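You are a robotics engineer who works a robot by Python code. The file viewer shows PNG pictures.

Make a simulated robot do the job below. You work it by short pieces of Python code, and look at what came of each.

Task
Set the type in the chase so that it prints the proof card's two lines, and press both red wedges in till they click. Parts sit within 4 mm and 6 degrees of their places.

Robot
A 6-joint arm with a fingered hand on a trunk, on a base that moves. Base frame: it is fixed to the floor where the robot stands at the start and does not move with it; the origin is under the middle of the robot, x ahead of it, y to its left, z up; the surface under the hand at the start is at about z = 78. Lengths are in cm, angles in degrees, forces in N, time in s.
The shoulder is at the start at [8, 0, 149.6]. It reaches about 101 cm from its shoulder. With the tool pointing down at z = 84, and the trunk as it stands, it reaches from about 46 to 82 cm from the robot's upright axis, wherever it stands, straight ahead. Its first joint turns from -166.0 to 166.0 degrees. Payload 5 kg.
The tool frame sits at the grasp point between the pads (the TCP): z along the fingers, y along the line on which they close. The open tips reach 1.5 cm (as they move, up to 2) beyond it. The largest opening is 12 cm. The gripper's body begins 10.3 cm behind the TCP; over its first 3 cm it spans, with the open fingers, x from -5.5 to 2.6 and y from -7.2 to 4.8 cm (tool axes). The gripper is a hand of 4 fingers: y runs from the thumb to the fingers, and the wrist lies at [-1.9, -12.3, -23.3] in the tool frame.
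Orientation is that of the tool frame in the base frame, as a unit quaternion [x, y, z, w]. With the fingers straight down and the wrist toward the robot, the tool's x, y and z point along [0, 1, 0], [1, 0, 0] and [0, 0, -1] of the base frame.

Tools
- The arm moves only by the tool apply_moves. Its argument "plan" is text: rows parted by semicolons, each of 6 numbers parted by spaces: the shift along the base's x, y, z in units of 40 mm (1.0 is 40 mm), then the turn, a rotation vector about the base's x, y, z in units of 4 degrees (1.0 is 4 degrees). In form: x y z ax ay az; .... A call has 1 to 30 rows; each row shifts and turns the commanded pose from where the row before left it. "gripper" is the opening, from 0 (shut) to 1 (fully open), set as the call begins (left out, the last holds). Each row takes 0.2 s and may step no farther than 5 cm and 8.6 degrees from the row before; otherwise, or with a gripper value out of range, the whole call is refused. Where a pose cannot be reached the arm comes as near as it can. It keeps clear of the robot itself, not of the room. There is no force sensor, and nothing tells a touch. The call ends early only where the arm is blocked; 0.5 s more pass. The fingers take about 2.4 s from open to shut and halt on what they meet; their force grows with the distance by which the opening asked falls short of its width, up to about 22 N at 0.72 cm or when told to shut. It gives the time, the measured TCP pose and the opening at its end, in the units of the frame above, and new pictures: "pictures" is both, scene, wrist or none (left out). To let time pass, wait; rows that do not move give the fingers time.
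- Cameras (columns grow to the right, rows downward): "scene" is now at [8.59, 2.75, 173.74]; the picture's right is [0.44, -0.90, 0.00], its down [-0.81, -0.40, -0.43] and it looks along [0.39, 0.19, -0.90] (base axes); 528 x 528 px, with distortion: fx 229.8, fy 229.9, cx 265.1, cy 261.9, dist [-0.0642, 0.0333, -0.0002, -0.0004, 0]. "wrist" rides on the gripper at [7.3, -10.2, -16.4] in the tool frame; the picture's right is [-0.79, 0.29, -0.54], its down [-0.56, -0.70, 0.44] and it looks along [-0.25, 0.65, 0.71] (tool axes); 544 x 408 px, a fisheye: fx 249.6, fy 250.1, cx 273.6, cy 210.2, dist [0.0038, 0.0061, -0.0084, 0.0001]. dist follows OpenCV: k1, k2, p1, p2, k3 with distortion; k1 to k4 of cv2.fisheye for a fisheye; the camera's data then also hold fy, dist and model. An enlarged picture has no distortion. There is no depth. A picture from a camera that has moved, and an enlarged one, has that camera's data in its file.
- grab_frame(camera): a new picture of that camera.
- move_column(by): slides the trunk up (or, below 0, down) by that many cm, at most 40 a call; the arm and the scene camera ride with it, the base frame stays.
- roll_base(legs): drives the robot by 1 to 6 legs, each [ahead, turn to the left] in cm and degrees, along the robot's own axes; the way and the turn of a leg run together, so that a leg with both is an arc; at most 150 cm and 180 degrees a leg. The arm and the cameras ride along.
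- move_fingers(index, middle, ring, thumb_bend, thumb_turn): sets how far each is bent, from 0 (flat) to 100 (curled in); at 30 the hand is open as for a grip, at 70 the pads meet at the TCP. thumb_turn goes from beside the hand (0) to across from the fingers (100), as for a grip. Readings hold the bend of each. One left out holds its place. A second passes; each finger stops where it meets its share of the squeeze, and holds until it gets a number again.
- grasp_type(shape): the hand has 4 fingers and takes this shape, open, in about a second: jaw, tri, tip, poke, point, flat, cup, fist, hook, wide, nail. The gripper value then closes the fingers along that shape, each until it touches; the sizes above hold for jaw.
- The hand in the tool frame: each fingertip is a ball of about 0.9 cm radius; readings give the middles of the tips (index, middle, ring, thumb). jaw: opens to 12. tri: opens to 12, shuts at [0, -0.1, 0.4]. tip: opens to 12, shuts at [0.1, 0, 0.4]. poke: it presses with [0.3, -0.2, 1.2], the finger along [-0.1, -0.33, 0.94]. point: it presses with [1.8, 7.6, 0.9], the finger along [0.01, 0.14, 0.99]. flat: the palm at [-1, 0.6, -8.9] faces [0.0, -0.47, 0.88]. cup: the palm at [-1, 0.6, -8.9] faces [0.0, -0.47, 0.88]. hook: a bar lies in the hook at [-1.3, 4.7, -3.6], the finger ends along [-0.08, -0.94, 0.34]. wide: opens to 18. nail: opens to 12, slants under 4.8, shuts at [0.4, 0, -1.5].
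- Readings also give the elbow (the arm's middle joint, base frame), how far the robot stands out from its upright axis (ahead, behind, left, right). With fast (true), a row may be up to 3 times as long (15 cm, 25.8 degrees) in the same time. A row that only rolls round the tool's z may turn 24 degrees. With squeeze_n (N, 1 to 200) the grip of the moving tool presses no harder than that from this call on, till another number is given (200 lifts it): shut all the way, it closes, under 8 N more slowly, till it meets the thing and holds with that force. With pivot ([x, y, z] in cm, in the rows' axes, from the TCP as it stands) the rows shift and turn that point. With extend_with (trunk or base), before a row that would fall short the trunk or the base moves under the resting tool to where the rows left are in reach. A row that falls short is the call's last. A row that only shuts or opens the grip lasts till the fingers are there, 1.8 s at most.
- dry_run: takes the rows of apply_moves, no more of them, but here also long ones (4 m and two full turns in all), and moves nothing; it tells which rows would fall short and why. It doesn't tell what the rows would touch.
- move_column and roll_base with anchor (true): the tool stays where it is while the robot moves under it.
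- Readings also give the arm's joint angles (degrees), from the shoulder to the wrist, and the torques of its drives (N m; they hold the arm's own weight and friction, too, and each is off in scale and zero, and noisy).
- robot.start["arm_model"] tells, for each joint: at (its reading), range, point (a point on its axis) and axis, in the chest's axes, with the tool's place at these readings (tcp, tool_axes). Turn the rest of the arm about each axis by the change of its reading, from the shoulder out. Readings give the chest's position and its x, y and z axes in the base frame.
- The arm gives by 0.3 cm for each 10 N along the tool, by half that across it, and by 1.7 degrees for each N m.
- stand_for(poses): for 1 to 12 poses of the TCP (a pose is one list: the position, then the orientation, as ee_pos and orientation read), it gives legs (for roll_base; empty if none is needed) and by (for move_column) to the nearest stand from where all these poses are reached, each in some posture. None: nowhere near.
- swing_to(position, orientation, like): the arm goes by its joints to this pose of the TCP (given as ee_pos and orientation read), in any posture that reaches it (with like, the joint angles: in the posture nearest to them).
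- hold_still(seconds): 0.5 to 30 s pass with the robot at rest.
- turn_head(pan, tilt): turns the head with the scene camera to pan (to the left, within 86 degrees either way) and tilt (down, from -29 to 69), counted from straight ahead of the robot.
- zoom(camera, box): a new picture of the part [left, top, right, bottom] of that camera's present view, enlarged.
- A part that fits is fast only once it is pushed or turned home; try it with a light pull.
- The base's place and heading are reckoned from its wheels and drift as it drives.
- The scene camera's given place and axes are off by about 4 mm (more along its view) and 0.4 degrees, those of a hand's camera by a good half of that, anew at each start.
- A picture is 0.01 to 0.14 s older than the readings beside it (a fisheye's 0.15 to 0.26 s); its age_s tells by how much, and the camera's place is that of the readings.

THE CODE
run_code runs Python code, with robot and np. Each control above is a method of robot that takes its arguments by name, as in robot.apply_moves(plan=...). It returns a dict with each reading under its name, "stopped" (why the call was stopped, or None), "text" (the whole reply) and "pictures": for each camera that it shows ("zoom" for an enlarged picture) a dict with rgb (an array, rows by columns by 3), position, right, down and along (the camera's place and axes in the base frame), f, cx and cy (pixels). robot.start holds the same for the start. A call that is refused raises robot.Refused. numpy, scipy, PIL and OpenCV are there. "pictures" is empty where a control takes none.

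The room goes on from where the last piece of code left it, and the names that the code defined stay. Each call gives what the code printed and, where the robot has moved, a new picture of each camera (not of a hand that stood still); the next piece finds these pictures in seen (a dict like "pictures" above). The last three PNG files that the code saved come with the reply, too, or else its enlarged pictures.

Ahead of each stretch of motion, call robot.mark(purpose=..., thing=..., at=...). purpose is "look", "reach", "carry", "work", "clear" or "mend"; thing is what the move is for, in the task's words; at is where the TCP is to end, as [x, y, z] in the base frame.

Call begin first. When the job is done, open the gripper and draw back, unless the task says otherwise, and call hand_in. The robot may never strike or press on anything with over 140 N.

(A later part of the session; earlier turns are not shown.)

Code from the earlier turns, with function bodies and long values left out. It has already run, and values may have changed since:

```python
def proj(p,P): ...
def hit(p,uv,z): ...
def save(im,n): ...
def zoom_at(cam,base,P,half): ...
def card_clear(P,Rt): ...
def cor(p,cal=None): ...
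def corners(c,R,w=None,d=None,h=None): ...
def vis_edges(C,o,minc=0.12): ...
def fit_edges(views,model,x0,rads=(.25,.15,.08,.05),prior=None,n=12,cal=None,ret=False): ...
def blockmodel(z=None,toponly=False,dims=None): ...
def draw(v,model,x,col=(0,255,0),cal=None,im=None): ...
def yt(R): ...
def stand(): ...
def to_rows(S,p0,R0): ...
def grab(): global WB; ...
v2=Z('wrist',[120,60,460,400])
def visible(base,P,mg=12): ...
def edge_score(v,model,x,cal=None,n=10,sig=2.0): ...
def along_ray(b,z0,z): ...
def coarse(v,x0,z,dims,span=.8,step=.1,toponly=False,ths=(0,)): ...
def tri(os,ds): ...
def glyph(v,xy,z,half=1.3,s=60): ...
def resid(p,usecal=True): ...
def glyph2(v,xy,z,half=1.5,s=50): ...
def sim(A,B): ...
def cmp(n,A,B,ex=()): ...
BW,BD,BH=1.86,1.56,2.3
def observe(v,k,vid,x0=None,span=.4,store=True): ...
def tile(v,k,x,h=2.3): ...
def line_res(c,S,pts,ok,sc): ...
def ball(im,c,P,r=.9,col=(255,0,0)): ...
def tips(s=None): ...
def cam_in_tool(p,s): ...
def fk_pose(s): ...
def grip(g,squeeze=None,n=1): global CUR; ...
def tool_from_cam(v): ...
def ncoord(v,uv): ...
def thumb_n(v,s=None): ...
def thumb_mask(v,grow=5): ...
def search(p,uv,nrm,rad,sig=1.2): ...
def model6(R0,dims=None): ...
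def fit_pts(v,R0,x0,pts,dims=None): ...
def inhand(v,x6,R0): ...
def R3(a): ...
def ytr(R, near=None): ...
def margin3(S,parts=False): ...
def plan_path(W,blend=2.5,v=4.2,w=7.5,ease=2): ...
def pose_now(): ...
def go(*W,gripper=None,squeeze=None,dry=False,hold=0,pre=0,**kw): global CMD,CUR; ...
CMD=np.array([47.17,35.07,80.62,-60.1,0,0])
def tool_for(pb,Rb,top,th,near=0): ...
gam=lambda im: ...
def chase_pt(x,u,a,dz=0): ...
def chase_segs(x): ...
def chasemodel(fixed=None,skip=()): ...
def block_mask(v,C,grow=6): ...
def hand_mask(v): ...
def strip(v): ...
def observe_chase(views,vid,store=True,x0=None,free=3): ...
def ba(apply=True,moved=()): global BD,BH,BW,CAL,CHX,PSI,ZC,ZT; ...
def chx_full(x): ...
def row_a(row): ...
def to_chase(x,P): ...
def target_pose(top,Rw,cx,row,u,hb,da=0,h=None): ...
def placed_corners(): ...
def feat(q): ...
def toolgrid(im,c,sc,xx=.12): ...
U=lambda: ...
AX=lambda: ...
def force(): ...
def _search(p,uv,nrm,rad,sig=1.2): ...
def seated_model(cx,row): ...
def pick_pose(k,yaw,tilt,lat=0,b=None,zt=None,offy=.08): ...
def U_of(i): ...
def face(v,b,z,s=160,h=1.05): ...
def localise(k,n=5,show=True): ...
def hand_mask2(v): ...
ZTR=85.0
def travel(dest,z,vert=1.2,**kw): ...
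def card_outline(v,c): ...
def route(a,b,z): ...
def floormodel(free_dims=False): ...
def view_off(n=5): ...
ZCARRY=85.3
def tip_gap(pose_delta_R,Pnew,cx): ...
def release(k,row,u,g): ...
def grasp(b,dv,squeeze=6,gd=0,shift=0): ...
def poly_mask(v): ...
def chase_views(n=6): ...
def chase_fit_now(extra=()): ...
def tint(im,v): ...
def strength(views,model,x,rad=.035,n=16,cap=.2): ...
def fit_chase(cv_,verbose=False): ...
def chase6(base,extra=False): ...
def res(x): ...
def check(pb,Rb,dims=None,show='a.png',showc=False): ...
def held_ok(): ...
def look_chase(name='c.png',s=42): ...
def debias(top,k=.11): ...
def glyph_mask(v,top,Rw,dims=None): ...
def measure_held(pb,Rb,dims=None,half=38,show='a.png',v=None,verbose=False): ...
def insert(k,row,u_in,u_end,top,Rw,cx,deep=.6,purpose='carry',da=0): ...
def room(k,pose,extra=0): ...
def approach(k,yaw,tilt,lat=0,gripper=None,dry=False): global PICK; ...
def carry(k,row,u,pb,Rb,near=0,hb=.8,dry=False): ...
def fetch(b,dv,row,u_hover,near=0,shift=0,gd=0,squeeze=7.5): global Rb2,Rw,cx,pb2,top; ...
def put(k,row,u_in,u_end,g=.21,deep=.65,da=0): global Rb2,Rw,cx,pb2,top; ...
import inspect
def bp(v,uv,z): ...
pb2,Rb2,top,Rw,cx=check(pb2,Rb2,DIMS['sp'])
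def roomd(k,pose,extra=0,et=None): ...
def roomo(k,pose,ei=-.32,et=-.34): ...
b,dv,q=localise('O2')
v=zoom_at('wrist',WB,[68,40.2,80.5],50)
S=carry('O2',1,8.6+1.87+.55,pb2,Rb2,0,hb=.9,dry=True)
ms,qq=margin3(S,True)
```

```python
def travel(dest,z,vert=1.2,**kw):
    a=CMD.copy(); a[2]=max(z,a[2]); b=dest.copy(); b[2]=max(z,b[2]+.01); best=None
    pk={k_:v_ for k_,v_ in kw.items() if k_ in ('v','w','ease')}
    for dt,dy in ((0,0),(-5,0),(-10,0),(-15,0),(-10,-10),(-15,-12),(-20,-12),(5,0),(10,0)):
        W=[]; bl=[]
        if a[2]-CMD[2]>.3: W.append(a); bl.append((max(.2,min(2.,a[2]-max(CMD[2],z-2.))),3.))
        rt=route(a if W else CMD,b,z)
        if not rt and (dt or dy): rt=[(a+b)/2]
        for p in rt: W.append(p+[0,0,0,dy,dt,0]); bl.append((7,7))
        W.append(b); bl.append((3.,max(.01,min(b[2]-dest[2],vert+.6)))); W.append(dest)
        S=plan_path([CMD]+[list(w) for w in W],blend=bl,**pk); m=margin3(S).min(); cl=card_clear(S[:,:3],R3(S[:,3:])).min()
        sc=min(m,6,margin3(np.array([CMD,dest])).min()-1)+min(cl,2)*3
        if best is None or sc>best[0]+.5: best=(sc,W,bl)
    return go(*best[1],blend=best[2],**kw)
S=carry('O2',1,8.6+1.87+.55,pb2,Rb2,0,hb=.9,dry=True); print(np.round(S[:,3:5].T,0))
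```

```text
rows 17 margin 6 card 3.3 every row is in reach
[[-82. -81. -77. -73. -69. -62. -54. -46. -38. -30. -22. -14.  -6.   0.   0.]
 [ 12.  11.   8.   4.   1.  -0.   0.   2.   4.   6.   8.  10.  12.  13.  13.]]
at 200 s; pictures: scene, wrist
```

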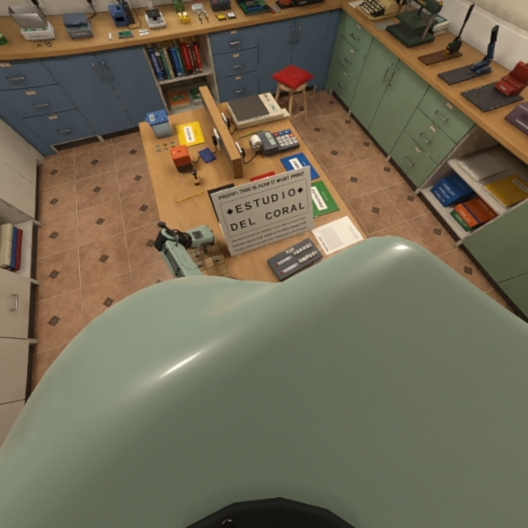

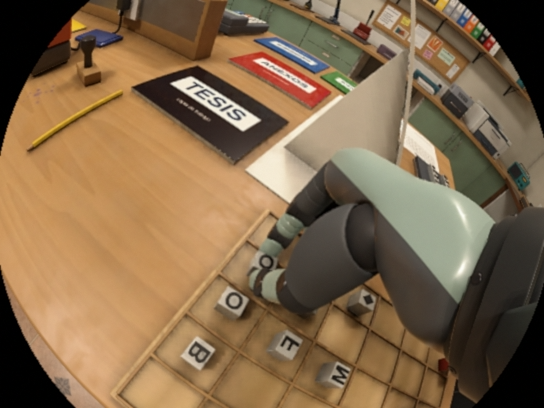

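```python
carry('O2',1,8.6+1.87+.55,pb2,Rb2,0,hb=.9); held_ok()
pb2,Rb2,top,Rw,cx=check(pb2,Rb2)
```

```text
t 203.7 rows 17 margin 6 card 3.3 at [39.16  4.82 82.93  0.56 12.99 -1.37] err [ 0.22 -0.06  0.04  0.13 -0.23 -0.24] w 1.16 tips [0.18, 1.44, 0.48] [-0.01, -1.69, 0.29] 
held: in tool [ 0.35 -0.13  0.03] change [-0.01  0.05  0.1 ] [-1.5  0.5  1.1] q 0.97/90 s 58 off -0.00 | top [39.02  5.28 82.88] up [-1.4 -0.2] th 2.8
chase [-0.06 -0.03  0.01 -0.09] q 0.94/317 foot u 11.10 a 0.24 z 0.83 a range -0.57 1.05 tool z-cmd 0.03
at 204 s; pictures: scene, wrist, a.png
```

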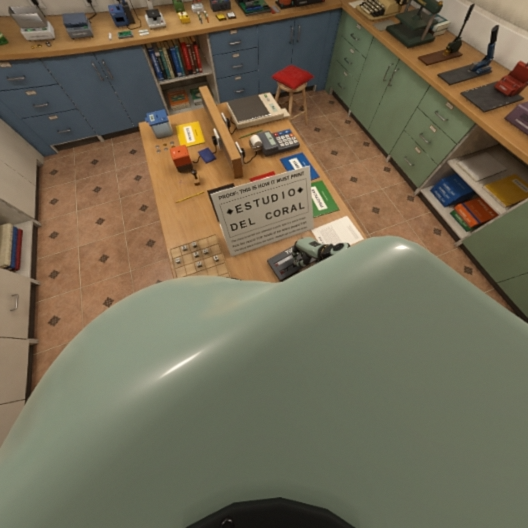

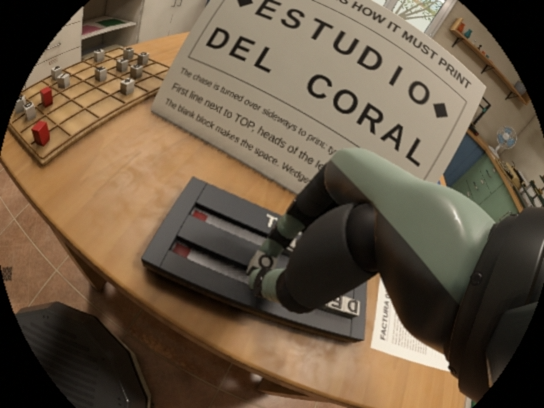

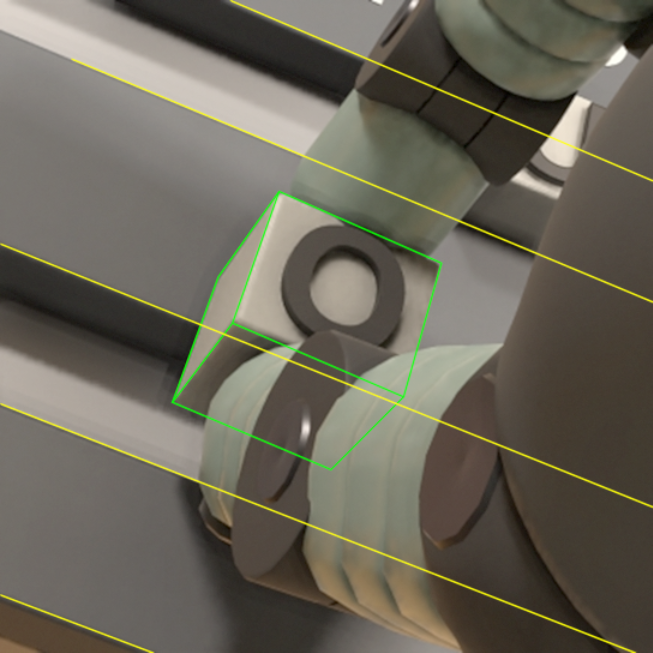

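```python
put('O2',1,8.6+1.87+.3,U_of(5),g=.19,da=-.03)
approach('R',53.9,5,dry=True)
```

```text
depth 0.49 tip gap 0.14
t 205.0 rows 6 margin 32 card 10.5 at [39.06  4.27 81.47  1.7  13.32  0.13] err [ 0.25  0.01 -0.1   0.25  0.34 -0.16] w 1.21 tips [0.2, 1.26, 0.52] [-0.06, -1.76, 0.29] 
force [ 0.1 -5.9]
held: in tool [ 0.39 -0.23 -0.04] change [ 0.04 -0.1  -0.07] [1.  1.4 0.5] q 0.99/122 s 67 off 0.02 | top [38.71  4.79 81.8 ] up [ 1.1 -1.9] th 3.9
chase [-0.2   0.1   0.09  0.14] q 0.91/274 foot u 10.57 a -0.05 z -0.47 a range -0.84 0.74 tool z-cmd -0.04
foot if unmoved [10.49 -4.3  -0.55] turn 1.8
t 206.2 at [39.1   4.28 81.47  1.7  13.32  0.13] w 2.18 tips [0.05, 1.88, 0.51] [0.03, -2.37, 0.32] 
rows 16 margin 17 card 11.1 every row is in reach
at 206 s; pictures: scene, wrist, a.png
```

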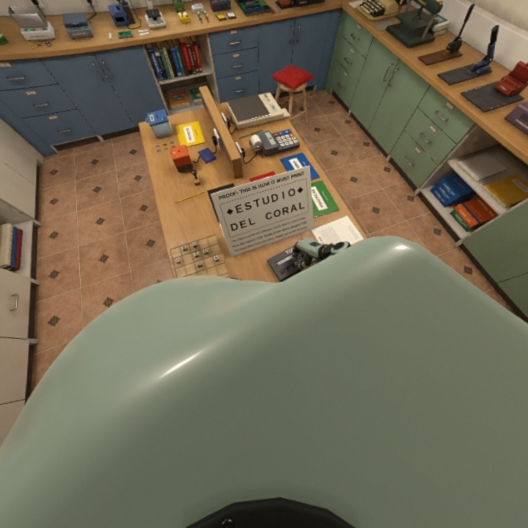

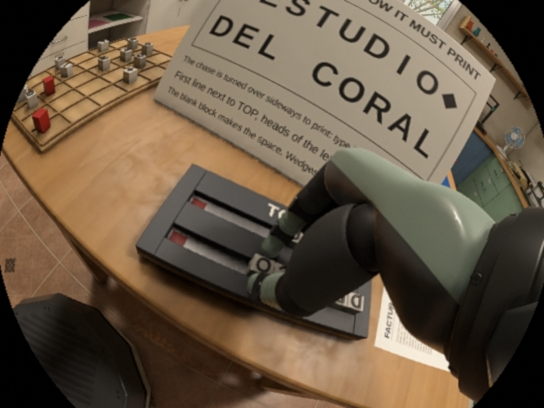

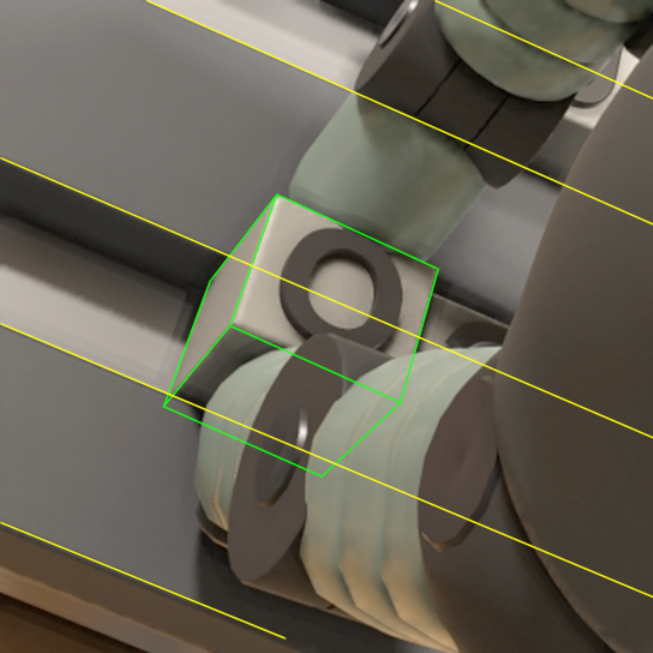

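```python
approach('R',53.9,3,gripper=.175)
b,dv,q=localise('R'); look_chase()
print(roomo('R',pick_pose('R',b[2],3,b=b,offy=-.06)))
```

```text
t 209.5 rows 16 margin 14 card 11.1 at [43.44 49.49 83.22 54.    3.01  0.01] err [ 0.21  0.06 -0.01  0.1   0.01  0.01] w 2.19 tips [0.13, 1.99, 0.51] [0.02, -2.1, 0.26] 
view off [ 0.08  0.1  -0.01  0.03] q 0.82/286 ['L2', 'R', 'P', 'D2', 'A'] | R [43.11 49.56 51.72] moved [ 0.01  0.03 -2.16] q 0.86/76 | tool-cmd [0.18 0.03 0.02] 0.2
(0.23, 'D2', 8)
at 210 s; pictures: scene, wrist, p.png, c.png
```

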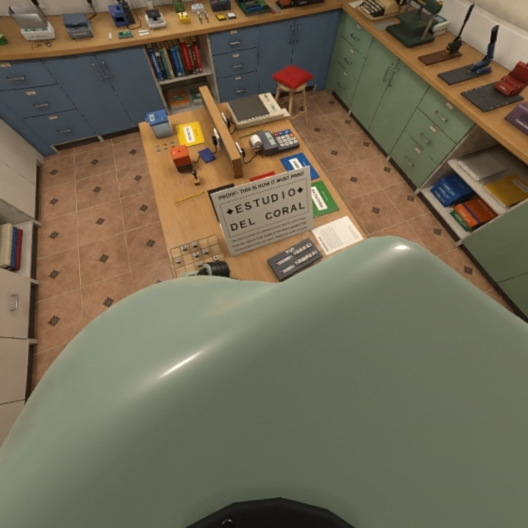

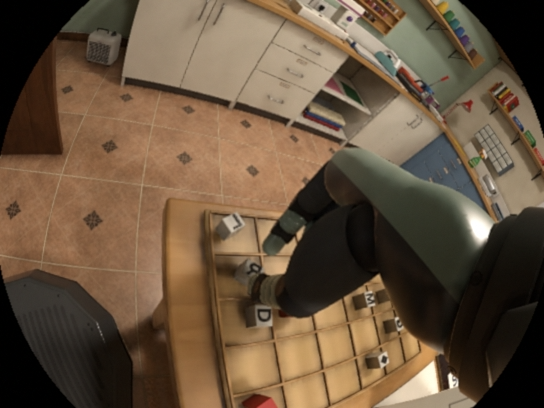

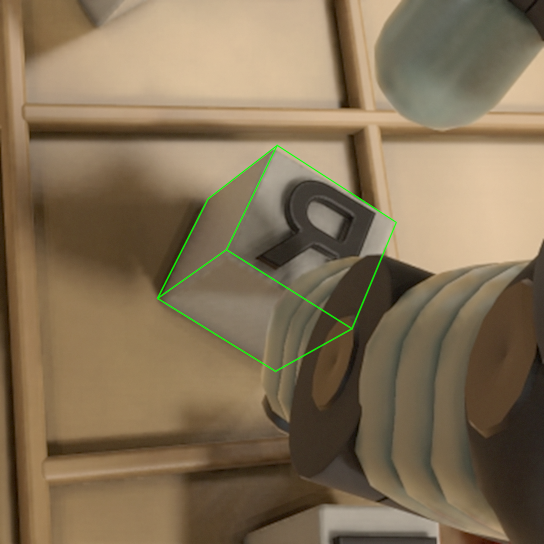

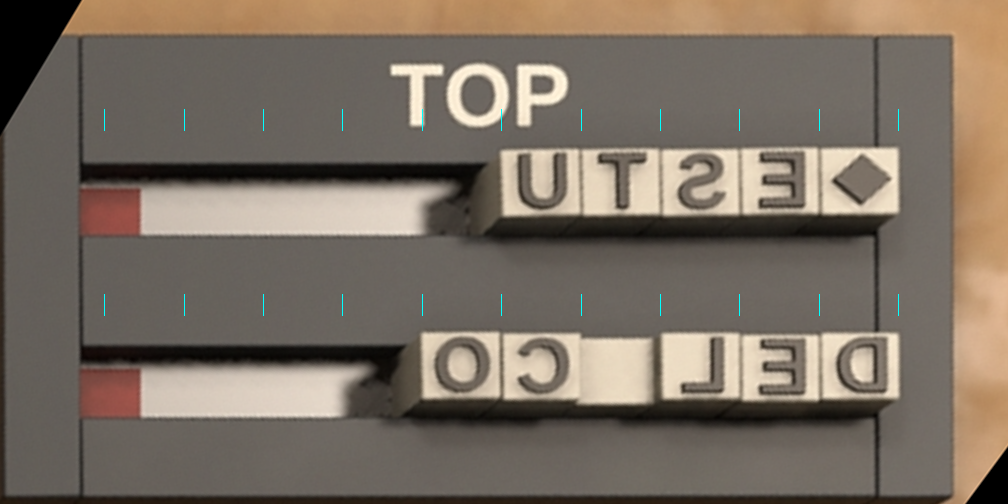

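```python
b[2]=52.6
fetch(b,dv,1,10.5+1.87+.55,shift=-.05)
```

```text
t 210.5 rows 3 margin 15 card 20.8 at [43.5  49.56 80.91 53.02  2.97  0.15] err [ 0.37  0.05 -0.1   0.39 -0.03  0.15] w 2.19 tips [0.13, 1.99, 0.51] [0.02, -2.1, 0.26] 
t 211.8 at [43.48 49.56 80.9  53.02  2.97  0.15] w 1.17 tips [0.25, 1.25, 0.5] [-0.03, -1.66, 0.31] 
held: in tool [ 0.34 -0.2  -0.04] change [ 0.12  0.   -0.1 ] [-0.9 -1.2 -3.2] q 0.96/120 s 45 off 0.02 | top [43.05 49.62 81.  ] up [-1.5 -0.1] th 56.2
t 215.4 rows 16 margin 11 card 11.3 at [39.13  6.85 82.92  1.01  4.39  1.1 ] err [ 0.31  0.08 -0.04  0.05  0.22 -0.01] w 1.27 tips [0.25, 1.25, 0.5] [-0.03, -1.66, 0.31] 
held: in tool [ 0.37 -0.19 -0.1 ] change [ 0.03  0.02 -0.05] [ 2.7 -0.6  1.3] q 0.98/126 s 62 off 0.01 | top [38.9   7.09 83.02] up [2.7 0.4] th 3.1
chase [-0.09 -0.13  0.04 -0.07] q 0.96/247 foot u 13.00 a 0.14 z 0.96 a range -0.66 0.94 tool z-cmd 0.00
at 215 s; pictures: scene, wrist, p.png, a.png
```

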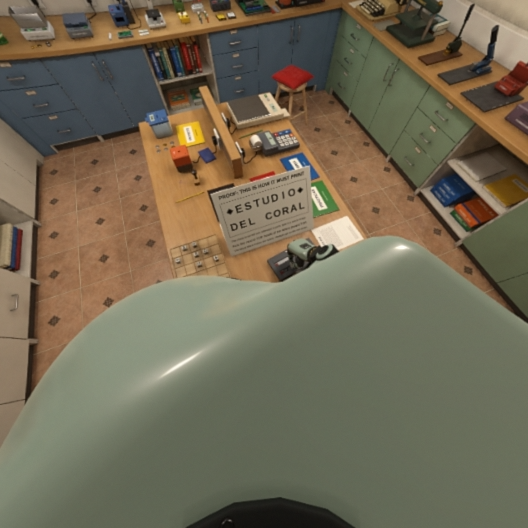

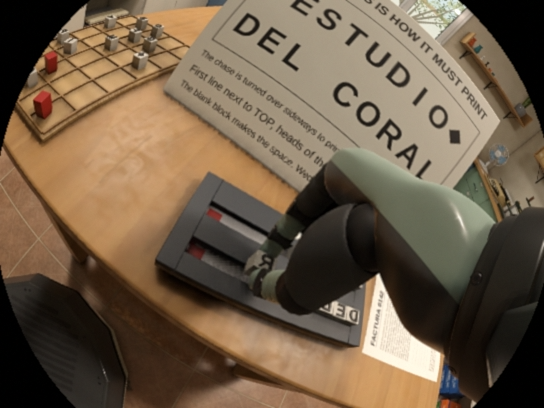

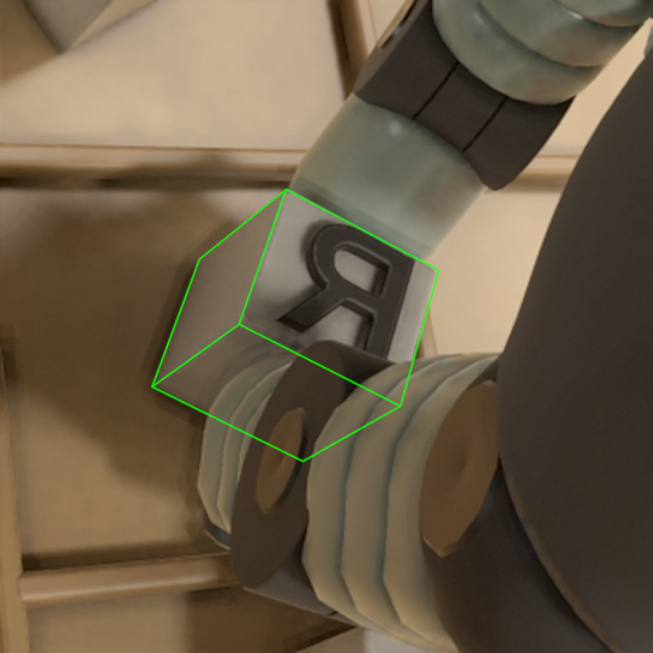

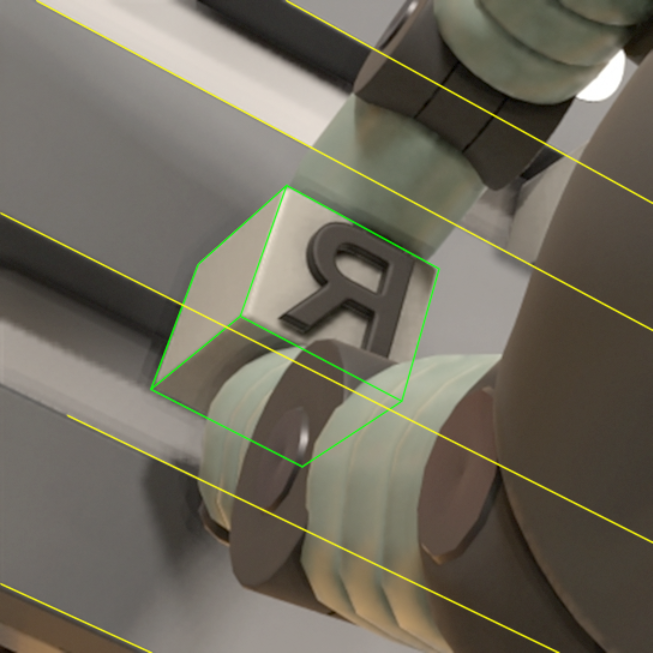

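```python
put('R',1,10.5+1.87+.3,U_of(6),g=.19,da=-.03)
for t in (20,16,13): approach('A',-96.7,t,dry=True)
```

```text
depth 0.33 tip gap 0.14
t 216.6 rows 6 margin 33 card 11.0 at [38.98  6.2  81.56  2.58  4.42 -1.64] err [ 0.33  0.08 -0.12  0.35 -0.13 -0.02] w 1.31 tips [0.25, 1.25, 0.5] [0.13, -1.69, 0.24] 
force [-0.3 -6.7]
held: in tool [ 0.41 -0.2  -0.1 ] change [ 0.03 -0.02  0.  ] [-0.6 -0.3  0.7] q 0.99/121 s 66 off 0.01 | top [38.7   6.56 81.81] up [-0.5  0.5] th 3.8
chase [-0.07 -0.01  0.02  0.09] q 0.89/233 foot u 12.36 a -0.02 z -0.42 a range -0.81 0.77 tool z-cmd -0.08
foot if unmoved [12.34 -4.41 -0.42] turn 1.0
t 218.1 at [38.99  6.16 81.6   2.58  4.42 -1.64] w 2.3 tips [0.11, 2.1, 0.53] [0.02, -2.09, 0.29] 
rows 18 margin 6 card 6.4 every row is in reach
rows 18 margin 6 card 6.4 every row is in reach
rows 18 margin 6 card 6.4 every row is in reach
at 218 s; pictures: scene, wrist, a.png
```

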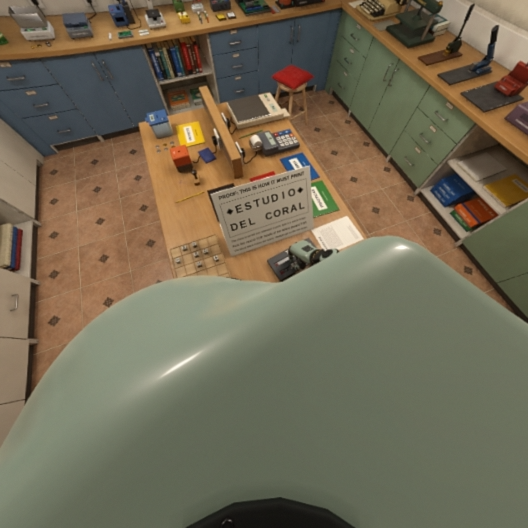

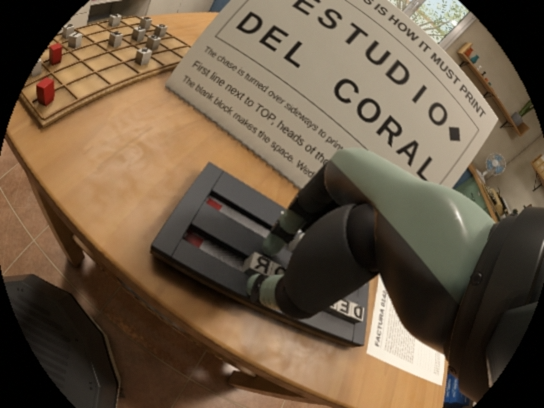

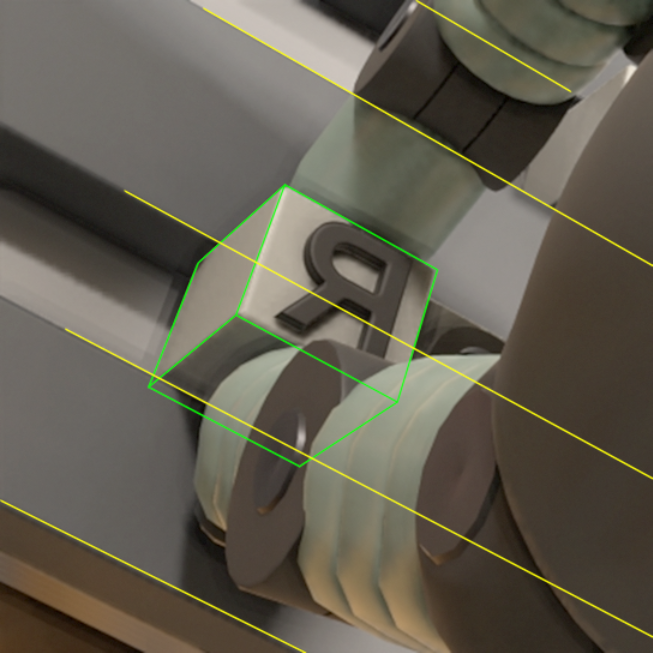

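```python
approach('A',-96.7,15,gripper=.19)
b,dv,q=localise('A'); look_chase()
```

```text
t 222.1 rows 18 margin 6 card 6.4 at [ 63.81  51.89  83.14 -96.23  14.97  -0.11] err [ 0.27  0.07 -0.04  0.47 -0.03 -0.11] w 2.4 tips [0.21, 2.07, 0.5] [0.01, -2.18, 0.29] 
view off [-0.07 -0.1  -0.02  0.12] q 0.74/266 ['B', 'A', 'O1', 'G', 'M'] | A [ 63.83  51.79 -96.31] moved [-0.    0.01  0.39] q 0.77/43 | tool-cmd [0.32 0.12 0.02] 0.3
at 222 s; pictures: scene, wrist, p.png, c.png
```

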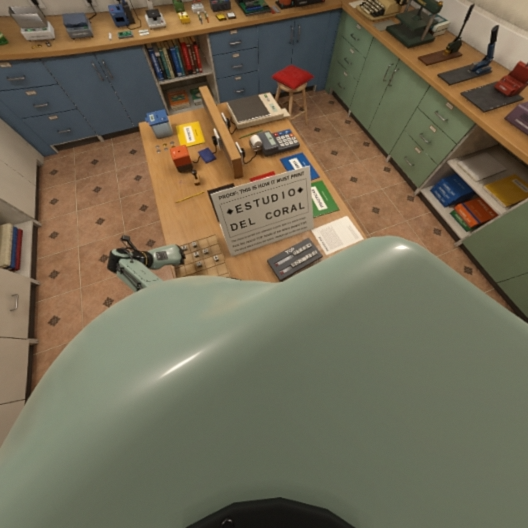

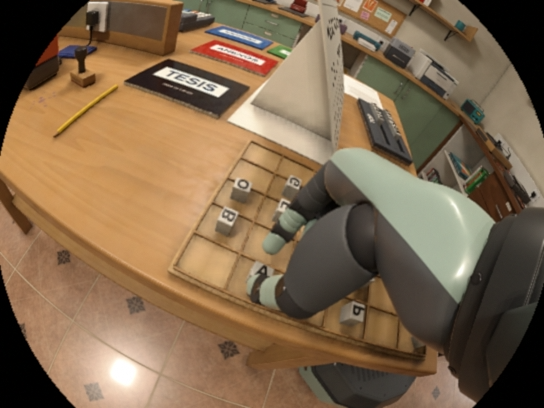

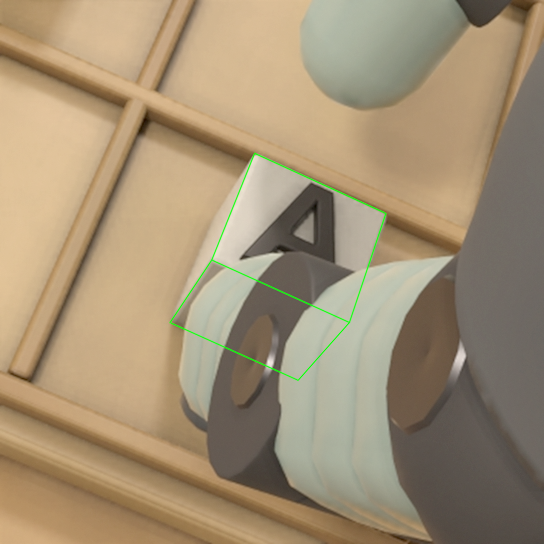

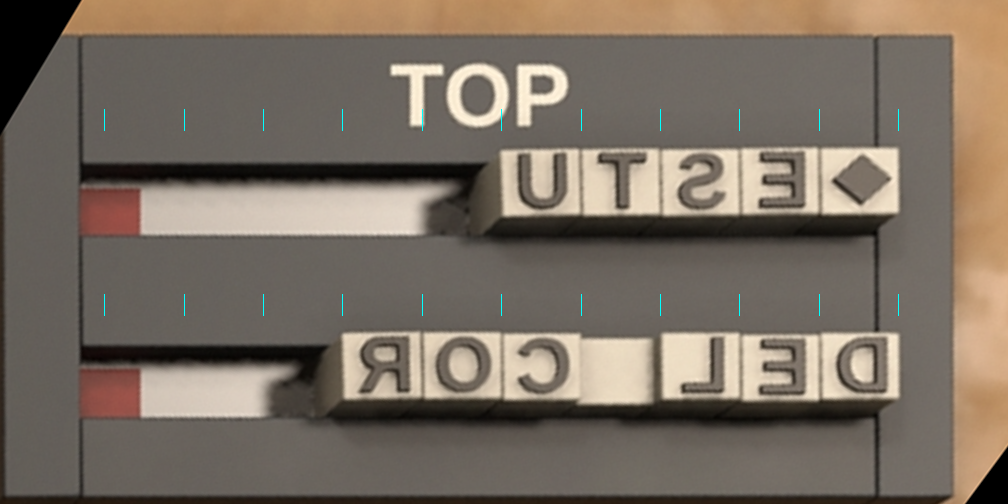

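```python
fetch(b,dv,1,12.38+1.87+.55)
```

```text
t 223.2 rows 3 margin 12 card 17.3 at [ 63.46  51.82  80.92 -96.23  14.85  -0.11] err [ 0.25  0.18 -0.04  0.08 -0.15 -0.11] w 2.4 tips [0.21, 2.07, 0.5] [0.01, -2.18, 0.29] 
t 224.7 at [ 63.49  51.83  80.95 -96.24  14.85   0.  ] w 1.06 tips [0.2, 1.27, 0.54] [-0.02, -1.74, 0.31] 
held: in tool [ 0.41 -0.23 -0.08] change [ 0.1   0.   -0.15] [ 0.6 -1.9 -1.7] q 0.97/95 s 32 off 0.01 | top [63.89 51.93 81.13] up [ 1.9 -0.2] th -94.5
t 228.9 rows 18 margin 6 card 6.4 at [39.08  8.61 82.65  2.38 16.83 -0.6 ] err [ 0.35 -0.01 -0.19 -0.05 -0.02 -0.51] w 1.08 tips [0.2, 1.27, 0.54] [-0.02, -1.74, 0.31] 
held: in tool [ 0.4  -0.23  0.04] change [-0.01  0.01  0.12] [ 2.7  1.1 -0.5] q 0.97/93 s 38 off -0.00 | top [38.77  9.04 82.89] up [ 2.  -0.9] th 5.2
chase [-0.15 -0.06 -0.05  0.06] q 0.94/205 foot u 14.93 a 0.22 z 0.69 a range -0.59 1.02 tool z-cmd -0.09
at 229 s; pictures: scene, wrist, p.png, a.png
```

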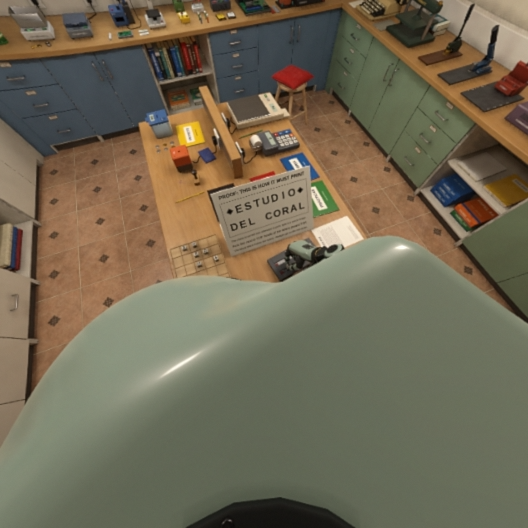

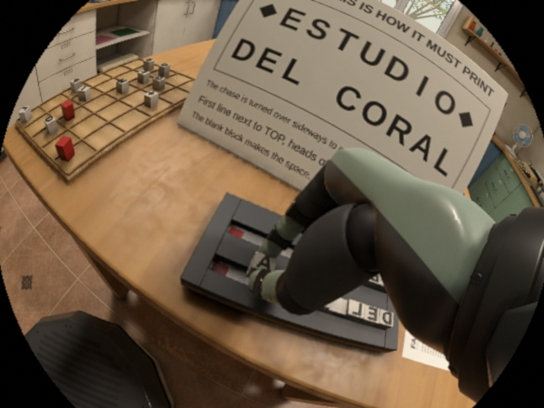

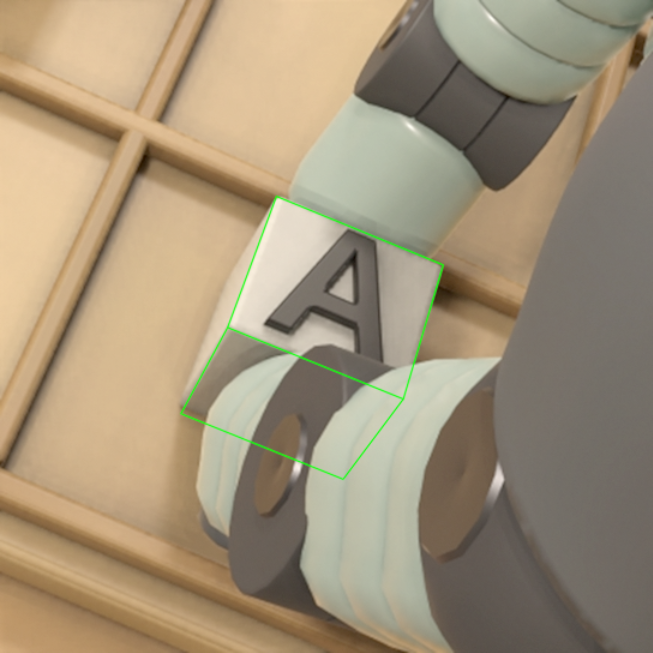

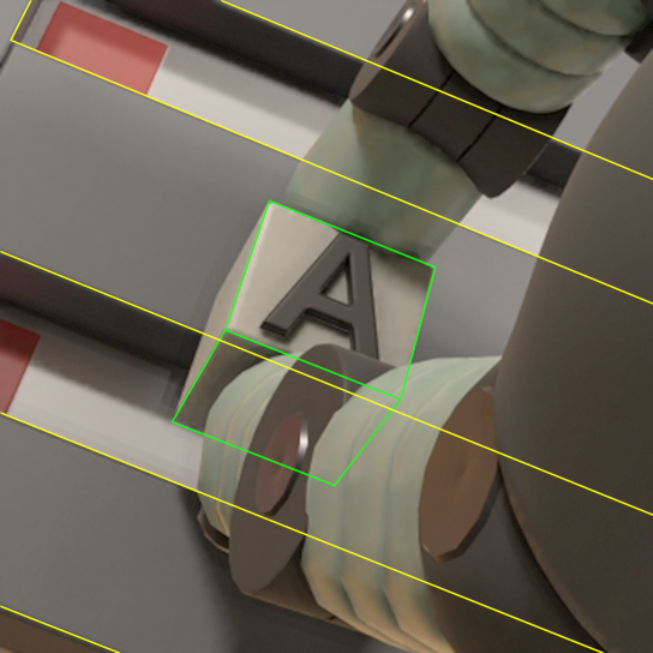

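```python
vis_edges.__defaults__=(0.05,)
for i in range(2):
    r_=check(pb2,Rb2)
pb2,Rb2,top,Rw,cx=r_
```

```text
held: in tool [ 0.39 -0.22  0.04] change [-0.    0.    0.01] [0.  0.1 0.1] q 0.99/122 s 70 off 0.00 | top [38.77  9.04 82.88] up [ 2.1 -0.9] th 5.1
chase [-0.15 -0.06 -0.05  0.06] q 0.94/205 foot u 14.93 a 0.22 z 0.69 a range -0.58 1.02 tool z-cmd -0.09
held: in tool [ 0.39 -0.22  0.04] change [-0.    0.    0.01] [-0.   0.   0.1] q 0.98/121 s 70 off 0.00 | top [38.77  9.04 82.88] up [ 2.  -0.9] th 5.1
chase [-0.15 -0.06 -0.05  0.06] q 0.95/205 foot u 14.93 a 0.22 z 0.69 a range -0.58 1.02 tool z-cmd -0.09
at 229 s; pictures: a.png
```

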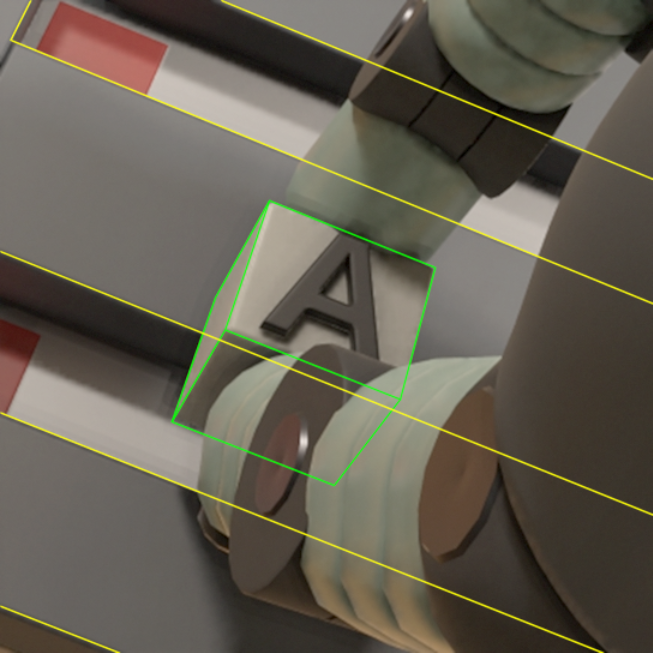

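```python
put('A',1,12.38+1.87+.3,U_of(7),g=.19,da=-.03)
for t in (0,-5,-10): print(roomo('L2',pick_pose('L2',115,t))); approach('L2',115,t,dry=True)
```

```text
depth 0.38 tip gap 0.14
t 230.1 rows 6 margin 30 card 11.4 at [38.86  8.05 81.79  2.27 15.98 -2.2 ] err [ 0.38  0.07  0.    0.21  0.14 -0.03] w 1.0 tips [0.21, 1.27, 0.48] [0.18, -1.74, 0.32] 
force [-1.3 -7. ]
held: in tool [ 0.4  -0.24  0.1 ] change [ 0.01 -0.02  0.05] [-0.6  1.2  0.4] q 0.98/118 s 67 off -0.01 | top [38.49  8.48 81.87] up [-0.1 -1.3] th 4.1
chase [-0.2   0.02 -0.09  0.15] q 0.94/165 foot u 14.31 a 0.00 z -0.40 a range -0.78 0.79 tool z-cmd -0.07
foot if unmoved [14.24 -4.39 -0.36] turn 1.4
t 231.8 at [38.88  8.05 81.82  2.27 15.98 -2.2 ] w 2.49 tips [0.11, 2.06, 0.43] [0.0, -2.28, 0.33] 
(4.07, 'W1', 10)
rows 19 margin 10 card 11.9 every row is in reach
(3.97, 'D2', 9)
rows 19 margin 13 card 11.9 every row is in reach
(3.83, 'D2', 10)
rows 19 margin 15 card 12.0 every row is in reach
at 232 s; pictures: scene, wrist, a.png
```

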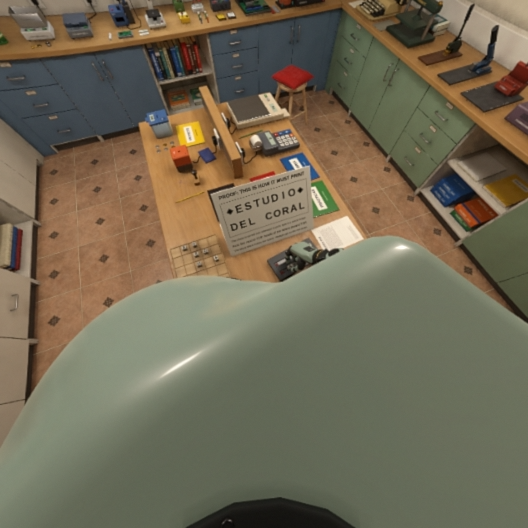

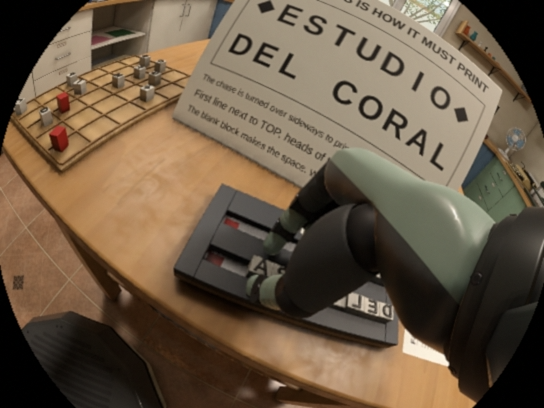

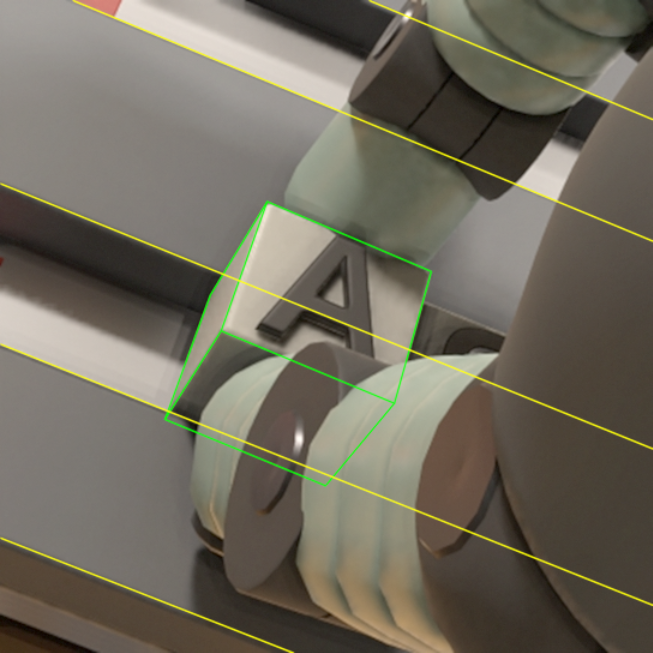

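```python
approach('L2',115,-4,gripper=.19)
b,dv,q=localise('L2'); look_chase()
```

```text
t 235.8 rows 19 margin 12 card 11.9 at [ 42.49  54.4   83.31 115.06  -3.91  -0.19] err [ 0.23 -0.02  0.07  0.06  0.09 -0.19] w 2.43 tips [0.17, 2.0, 0.48] [0.0, -2.28, 0.33] 
view off [-0.01  0.04  0.17 -0.11] q 0.82/299 ['L2', 'D2', 'P'] | L2 [ 42.18  54.33 114.6 ] moved [ 0.   -0.05 -0.43] q 0.91/92 | tool-cmd [ 0.26 -0.01 -0.04] 0.3
at 236 s; pictures: scene, wrist, p.png, c.png
```

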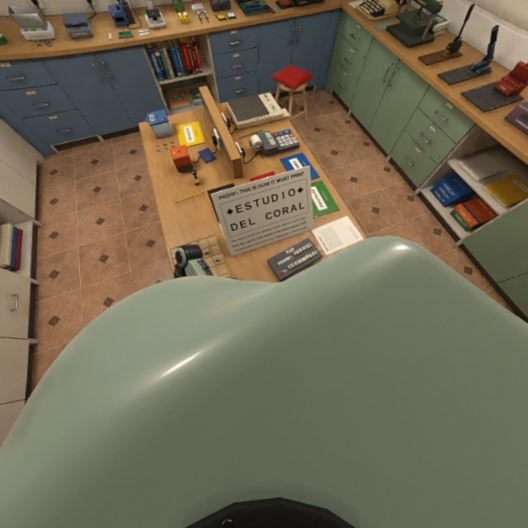

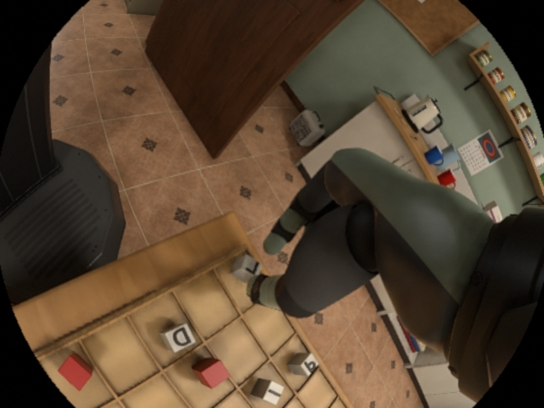

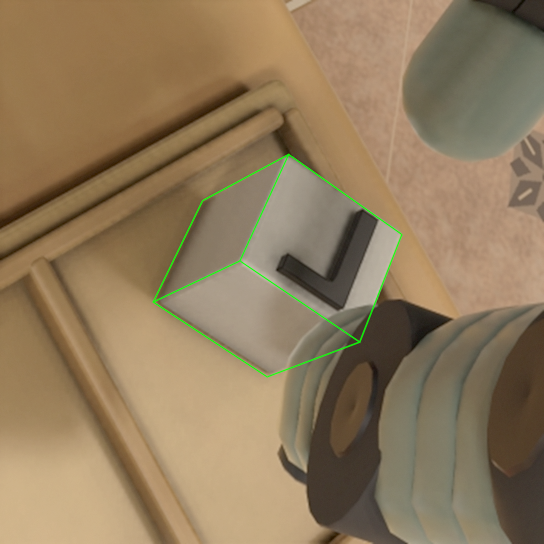

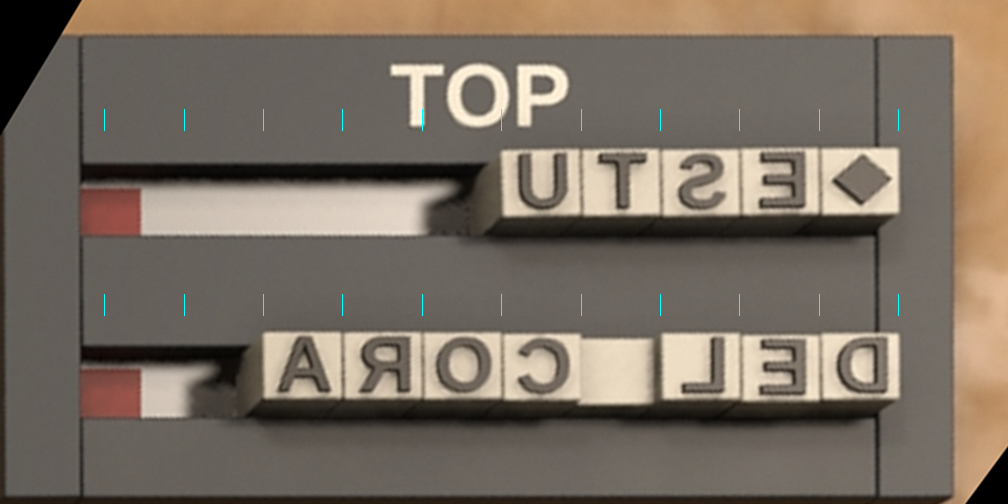

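```python
fetch(b,dv,1,14.28+1.87+.45)
```

```text
t 236.7 rows 3 margin 16 card 19.5 at [ 42.25  54.61  81.2  114.73  -3.76   0.  ] err [0.3  0.1  0.13 0.16 0.24 0.  ] w 2.43 tips [0.17, 2.0, 0.48] [0.0, -2.28, 0.33] 
t 237.8 at [ 42.24  54.61  81.23 114.73  -3.89  -0.09] w 1.51 tips [0.25, 1.65, 0.51] [0.05, -1.58, 0.29] 
held: in tool [0.05 0.07 0.35] change [-0.12  0.03  0.31] [ 2.5  0.9 -1.8] q 1.00/125 s 51 off 0.03 | top [42.03 54.53 80.77] up [-0.2  2.7] th 116.4
t 242.1 rows 19 margin 13 card 12.5 at [38.54 10.78 83.46  2.66 -4.44 -2.66] err [ 0.27  0.03  0.08  0.36  0.38 -0.03] w 0.0 tips [0.26, 0.69, 0.45] [-0.08, -0.74, 0.35] 
Traceback (most recent call last):
  File "code133", line 1, in <module>
    fetch(b,dv,1,14.28+1.87+.45)
    ~~~~~^^^^^^^^^^^^^^^^^^^^^^^
  File "code100", line 15, in fetch
    carry(k,row,u_hover,pb2,Rb2,near,hb=.9); held_ok()
                                             ~~~~~~~^^
  File "code88", line 4, in held_ok
    w=CUR['fingertips'][0][1]-CUR['fingertips'][3][1]; assert 2.75<w<3.7,w
                                                              ^^^^^^^^^^
AssertionError: 1.43
at 242 s; pictures: scene, wrist, p.png
```

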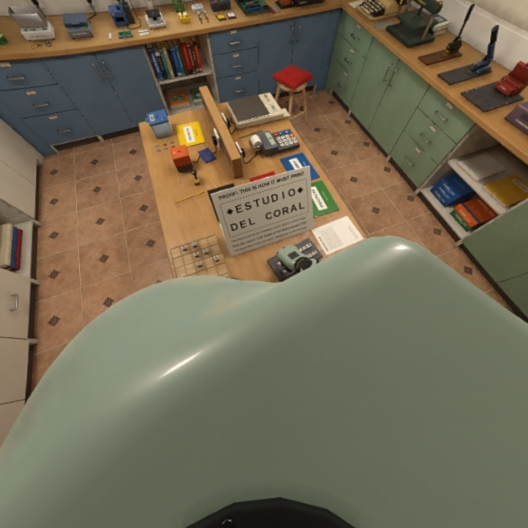

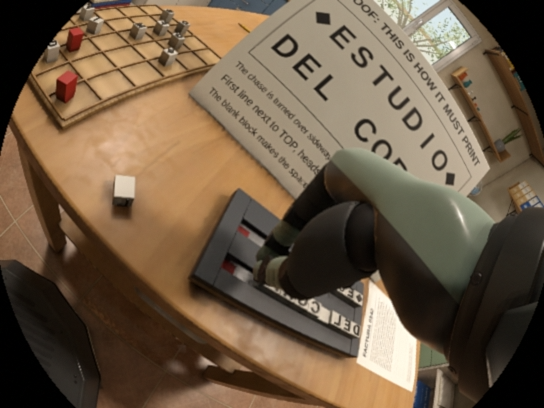

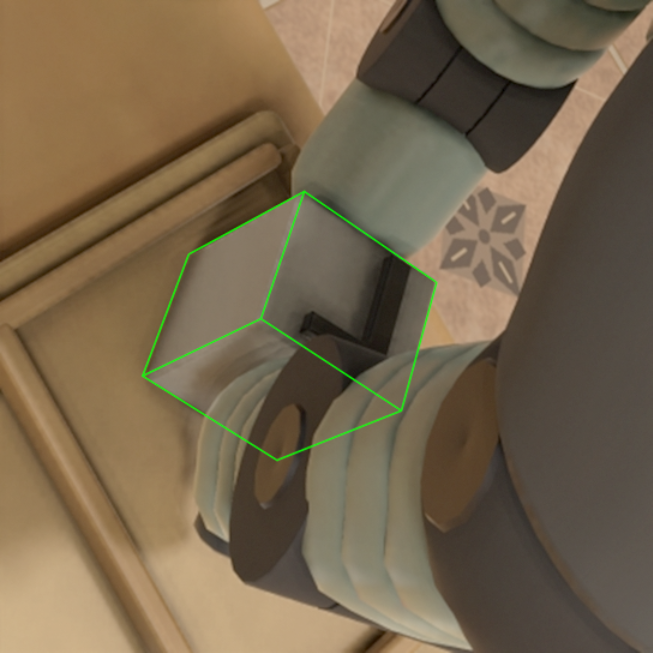

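```python
grab()
Xt=hit(cor(WB),(123,190),79.2) if True else None
print(Xt)
v1=zoom_at('wrist',WB,Xt,25); save(gam(v1['rgb']),'a.png')
Sx=robot.grab_frame(camera='scene')['pictures']['scene']; v2=zoom_at('scene',Sx,Xt,22); save(v2['rgb'],'b.png')
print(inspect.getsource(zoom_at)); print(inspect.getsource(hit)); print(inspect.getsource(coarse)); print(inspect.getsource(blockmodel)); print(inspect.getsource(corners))
look_chase()
```

```text
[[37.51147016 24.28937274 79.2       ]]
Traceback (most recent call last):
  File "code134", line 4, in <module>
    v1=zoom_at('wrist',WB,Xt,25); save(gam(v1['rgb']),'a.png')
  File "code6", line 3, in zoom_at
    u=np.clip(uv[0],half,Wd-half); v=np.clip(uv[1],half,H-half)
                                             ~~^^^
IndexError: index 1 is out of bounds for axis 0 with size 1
at 242 s; pictures: none, as the robot has not moved
```

```python
Xt=np.ravel(Xt)
v1=zoom_at('wrist',WB,Xt,30); save(gam(v1['rgb']),'a.png')
Sx=robot.grab_frame(camera='scene')['pictures']['scene']; v2=zoom_at('scene',Sx,Xt,25); save(v2['rgb'],'b.png')
print(proj(Sx,Xt))
v3=zoom_at('wrist',WB,[50,44,80],70); save(gam(v3['rgb']),'c.png')
```

```text
[259.30317308 285.1447796 ]
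at 242 s; pictures: a.png, b.png, c.png
```

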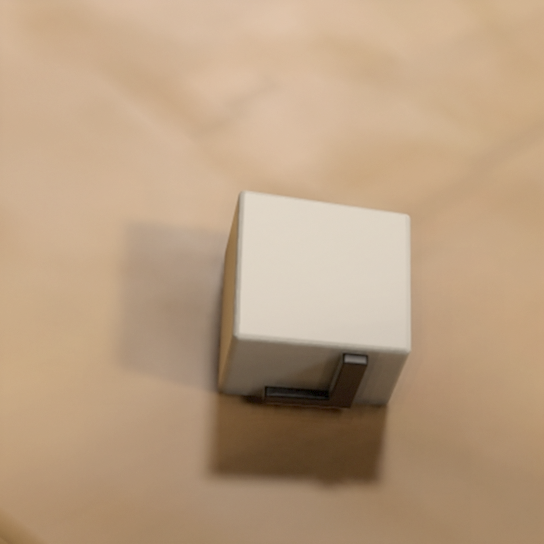

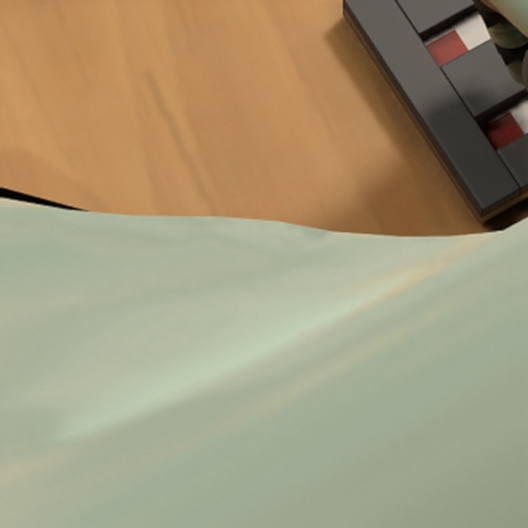

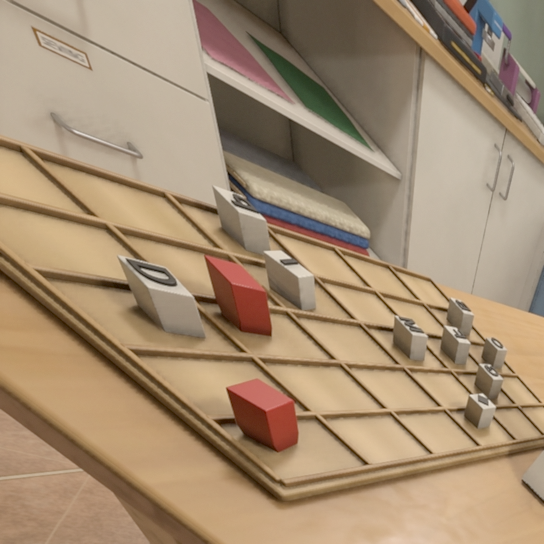

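```python
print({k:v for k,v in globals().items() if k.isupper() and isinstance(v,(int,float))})
def lying(x):
    n=np.array([np.cos(np.radians(x[2])),np.sin(np.radians(x[2])),0]); ex=np.array([0,0,1.]); R=np.stack([ex,np.cross(n,ex),n],1)
    c=np.array([x[0],x[1],x[3]+BD/2]); return c+n*BH/2,R
def mly(x,c,sel):
    t,R=lying(x); C=corners(t,R)
    if sel is None: sel=vis_edges(C,c['position'])
    return C[np.array(sel)],sel
vv=cor(v1); pts=np.array([(241,191),(410,215),(411,351),(234,335)],float)
for zt in (79.6,79.8):
    Q=hit(vv,pts,zt); print(np.round(Q,2),np.round(np.linalg.norm(np.roll(Q,1,0)-Q,axis=1),2))
Q=hit(vv,pts,79.7); n=(Q[2]+Q[3]-Q[0]-Q[1]); x0=np.array([*Q.mean(0)[:2],np.degrees(np.arctan2(n[1],n[0])),79.7-BD]); print(x0)
v1['_mask']=np.zeros((544,544),bool)
xl,q=fit_edges([v1],mly,x0,rads=(.14,.08,.05)); print(xl,q)
save(gam(draw(v1,mly,xl)),'a.png')
```

```text
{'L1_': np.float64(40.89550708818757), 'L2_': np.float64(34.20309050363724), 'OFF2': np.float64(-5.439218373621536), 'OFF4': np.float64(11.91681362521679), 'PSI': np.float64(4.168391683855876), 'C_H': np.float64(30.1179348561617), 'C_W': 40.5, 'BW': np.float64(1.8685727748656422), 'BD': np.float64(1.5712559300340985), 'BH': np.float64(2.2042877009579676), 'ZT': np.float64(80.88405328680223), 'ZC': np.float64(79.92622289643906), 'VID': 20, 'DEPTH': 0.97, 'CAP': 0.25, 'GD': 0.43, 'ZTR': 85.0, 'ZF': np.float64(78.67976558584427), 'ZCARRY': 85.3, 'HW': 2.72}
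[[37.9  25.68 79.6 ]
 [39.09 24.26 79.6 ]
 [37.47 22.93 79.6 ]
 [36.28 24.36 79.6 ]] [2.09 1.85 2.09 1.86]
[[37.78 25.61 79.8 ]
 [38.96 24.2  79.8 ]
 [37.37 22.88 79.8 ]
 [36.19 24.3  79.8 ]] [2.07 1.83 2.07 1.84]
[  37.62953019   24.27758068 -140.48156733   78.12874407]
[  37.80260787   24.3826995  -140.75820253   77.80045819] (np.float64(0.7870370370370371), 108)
at 242 s; pictures: a.png
```

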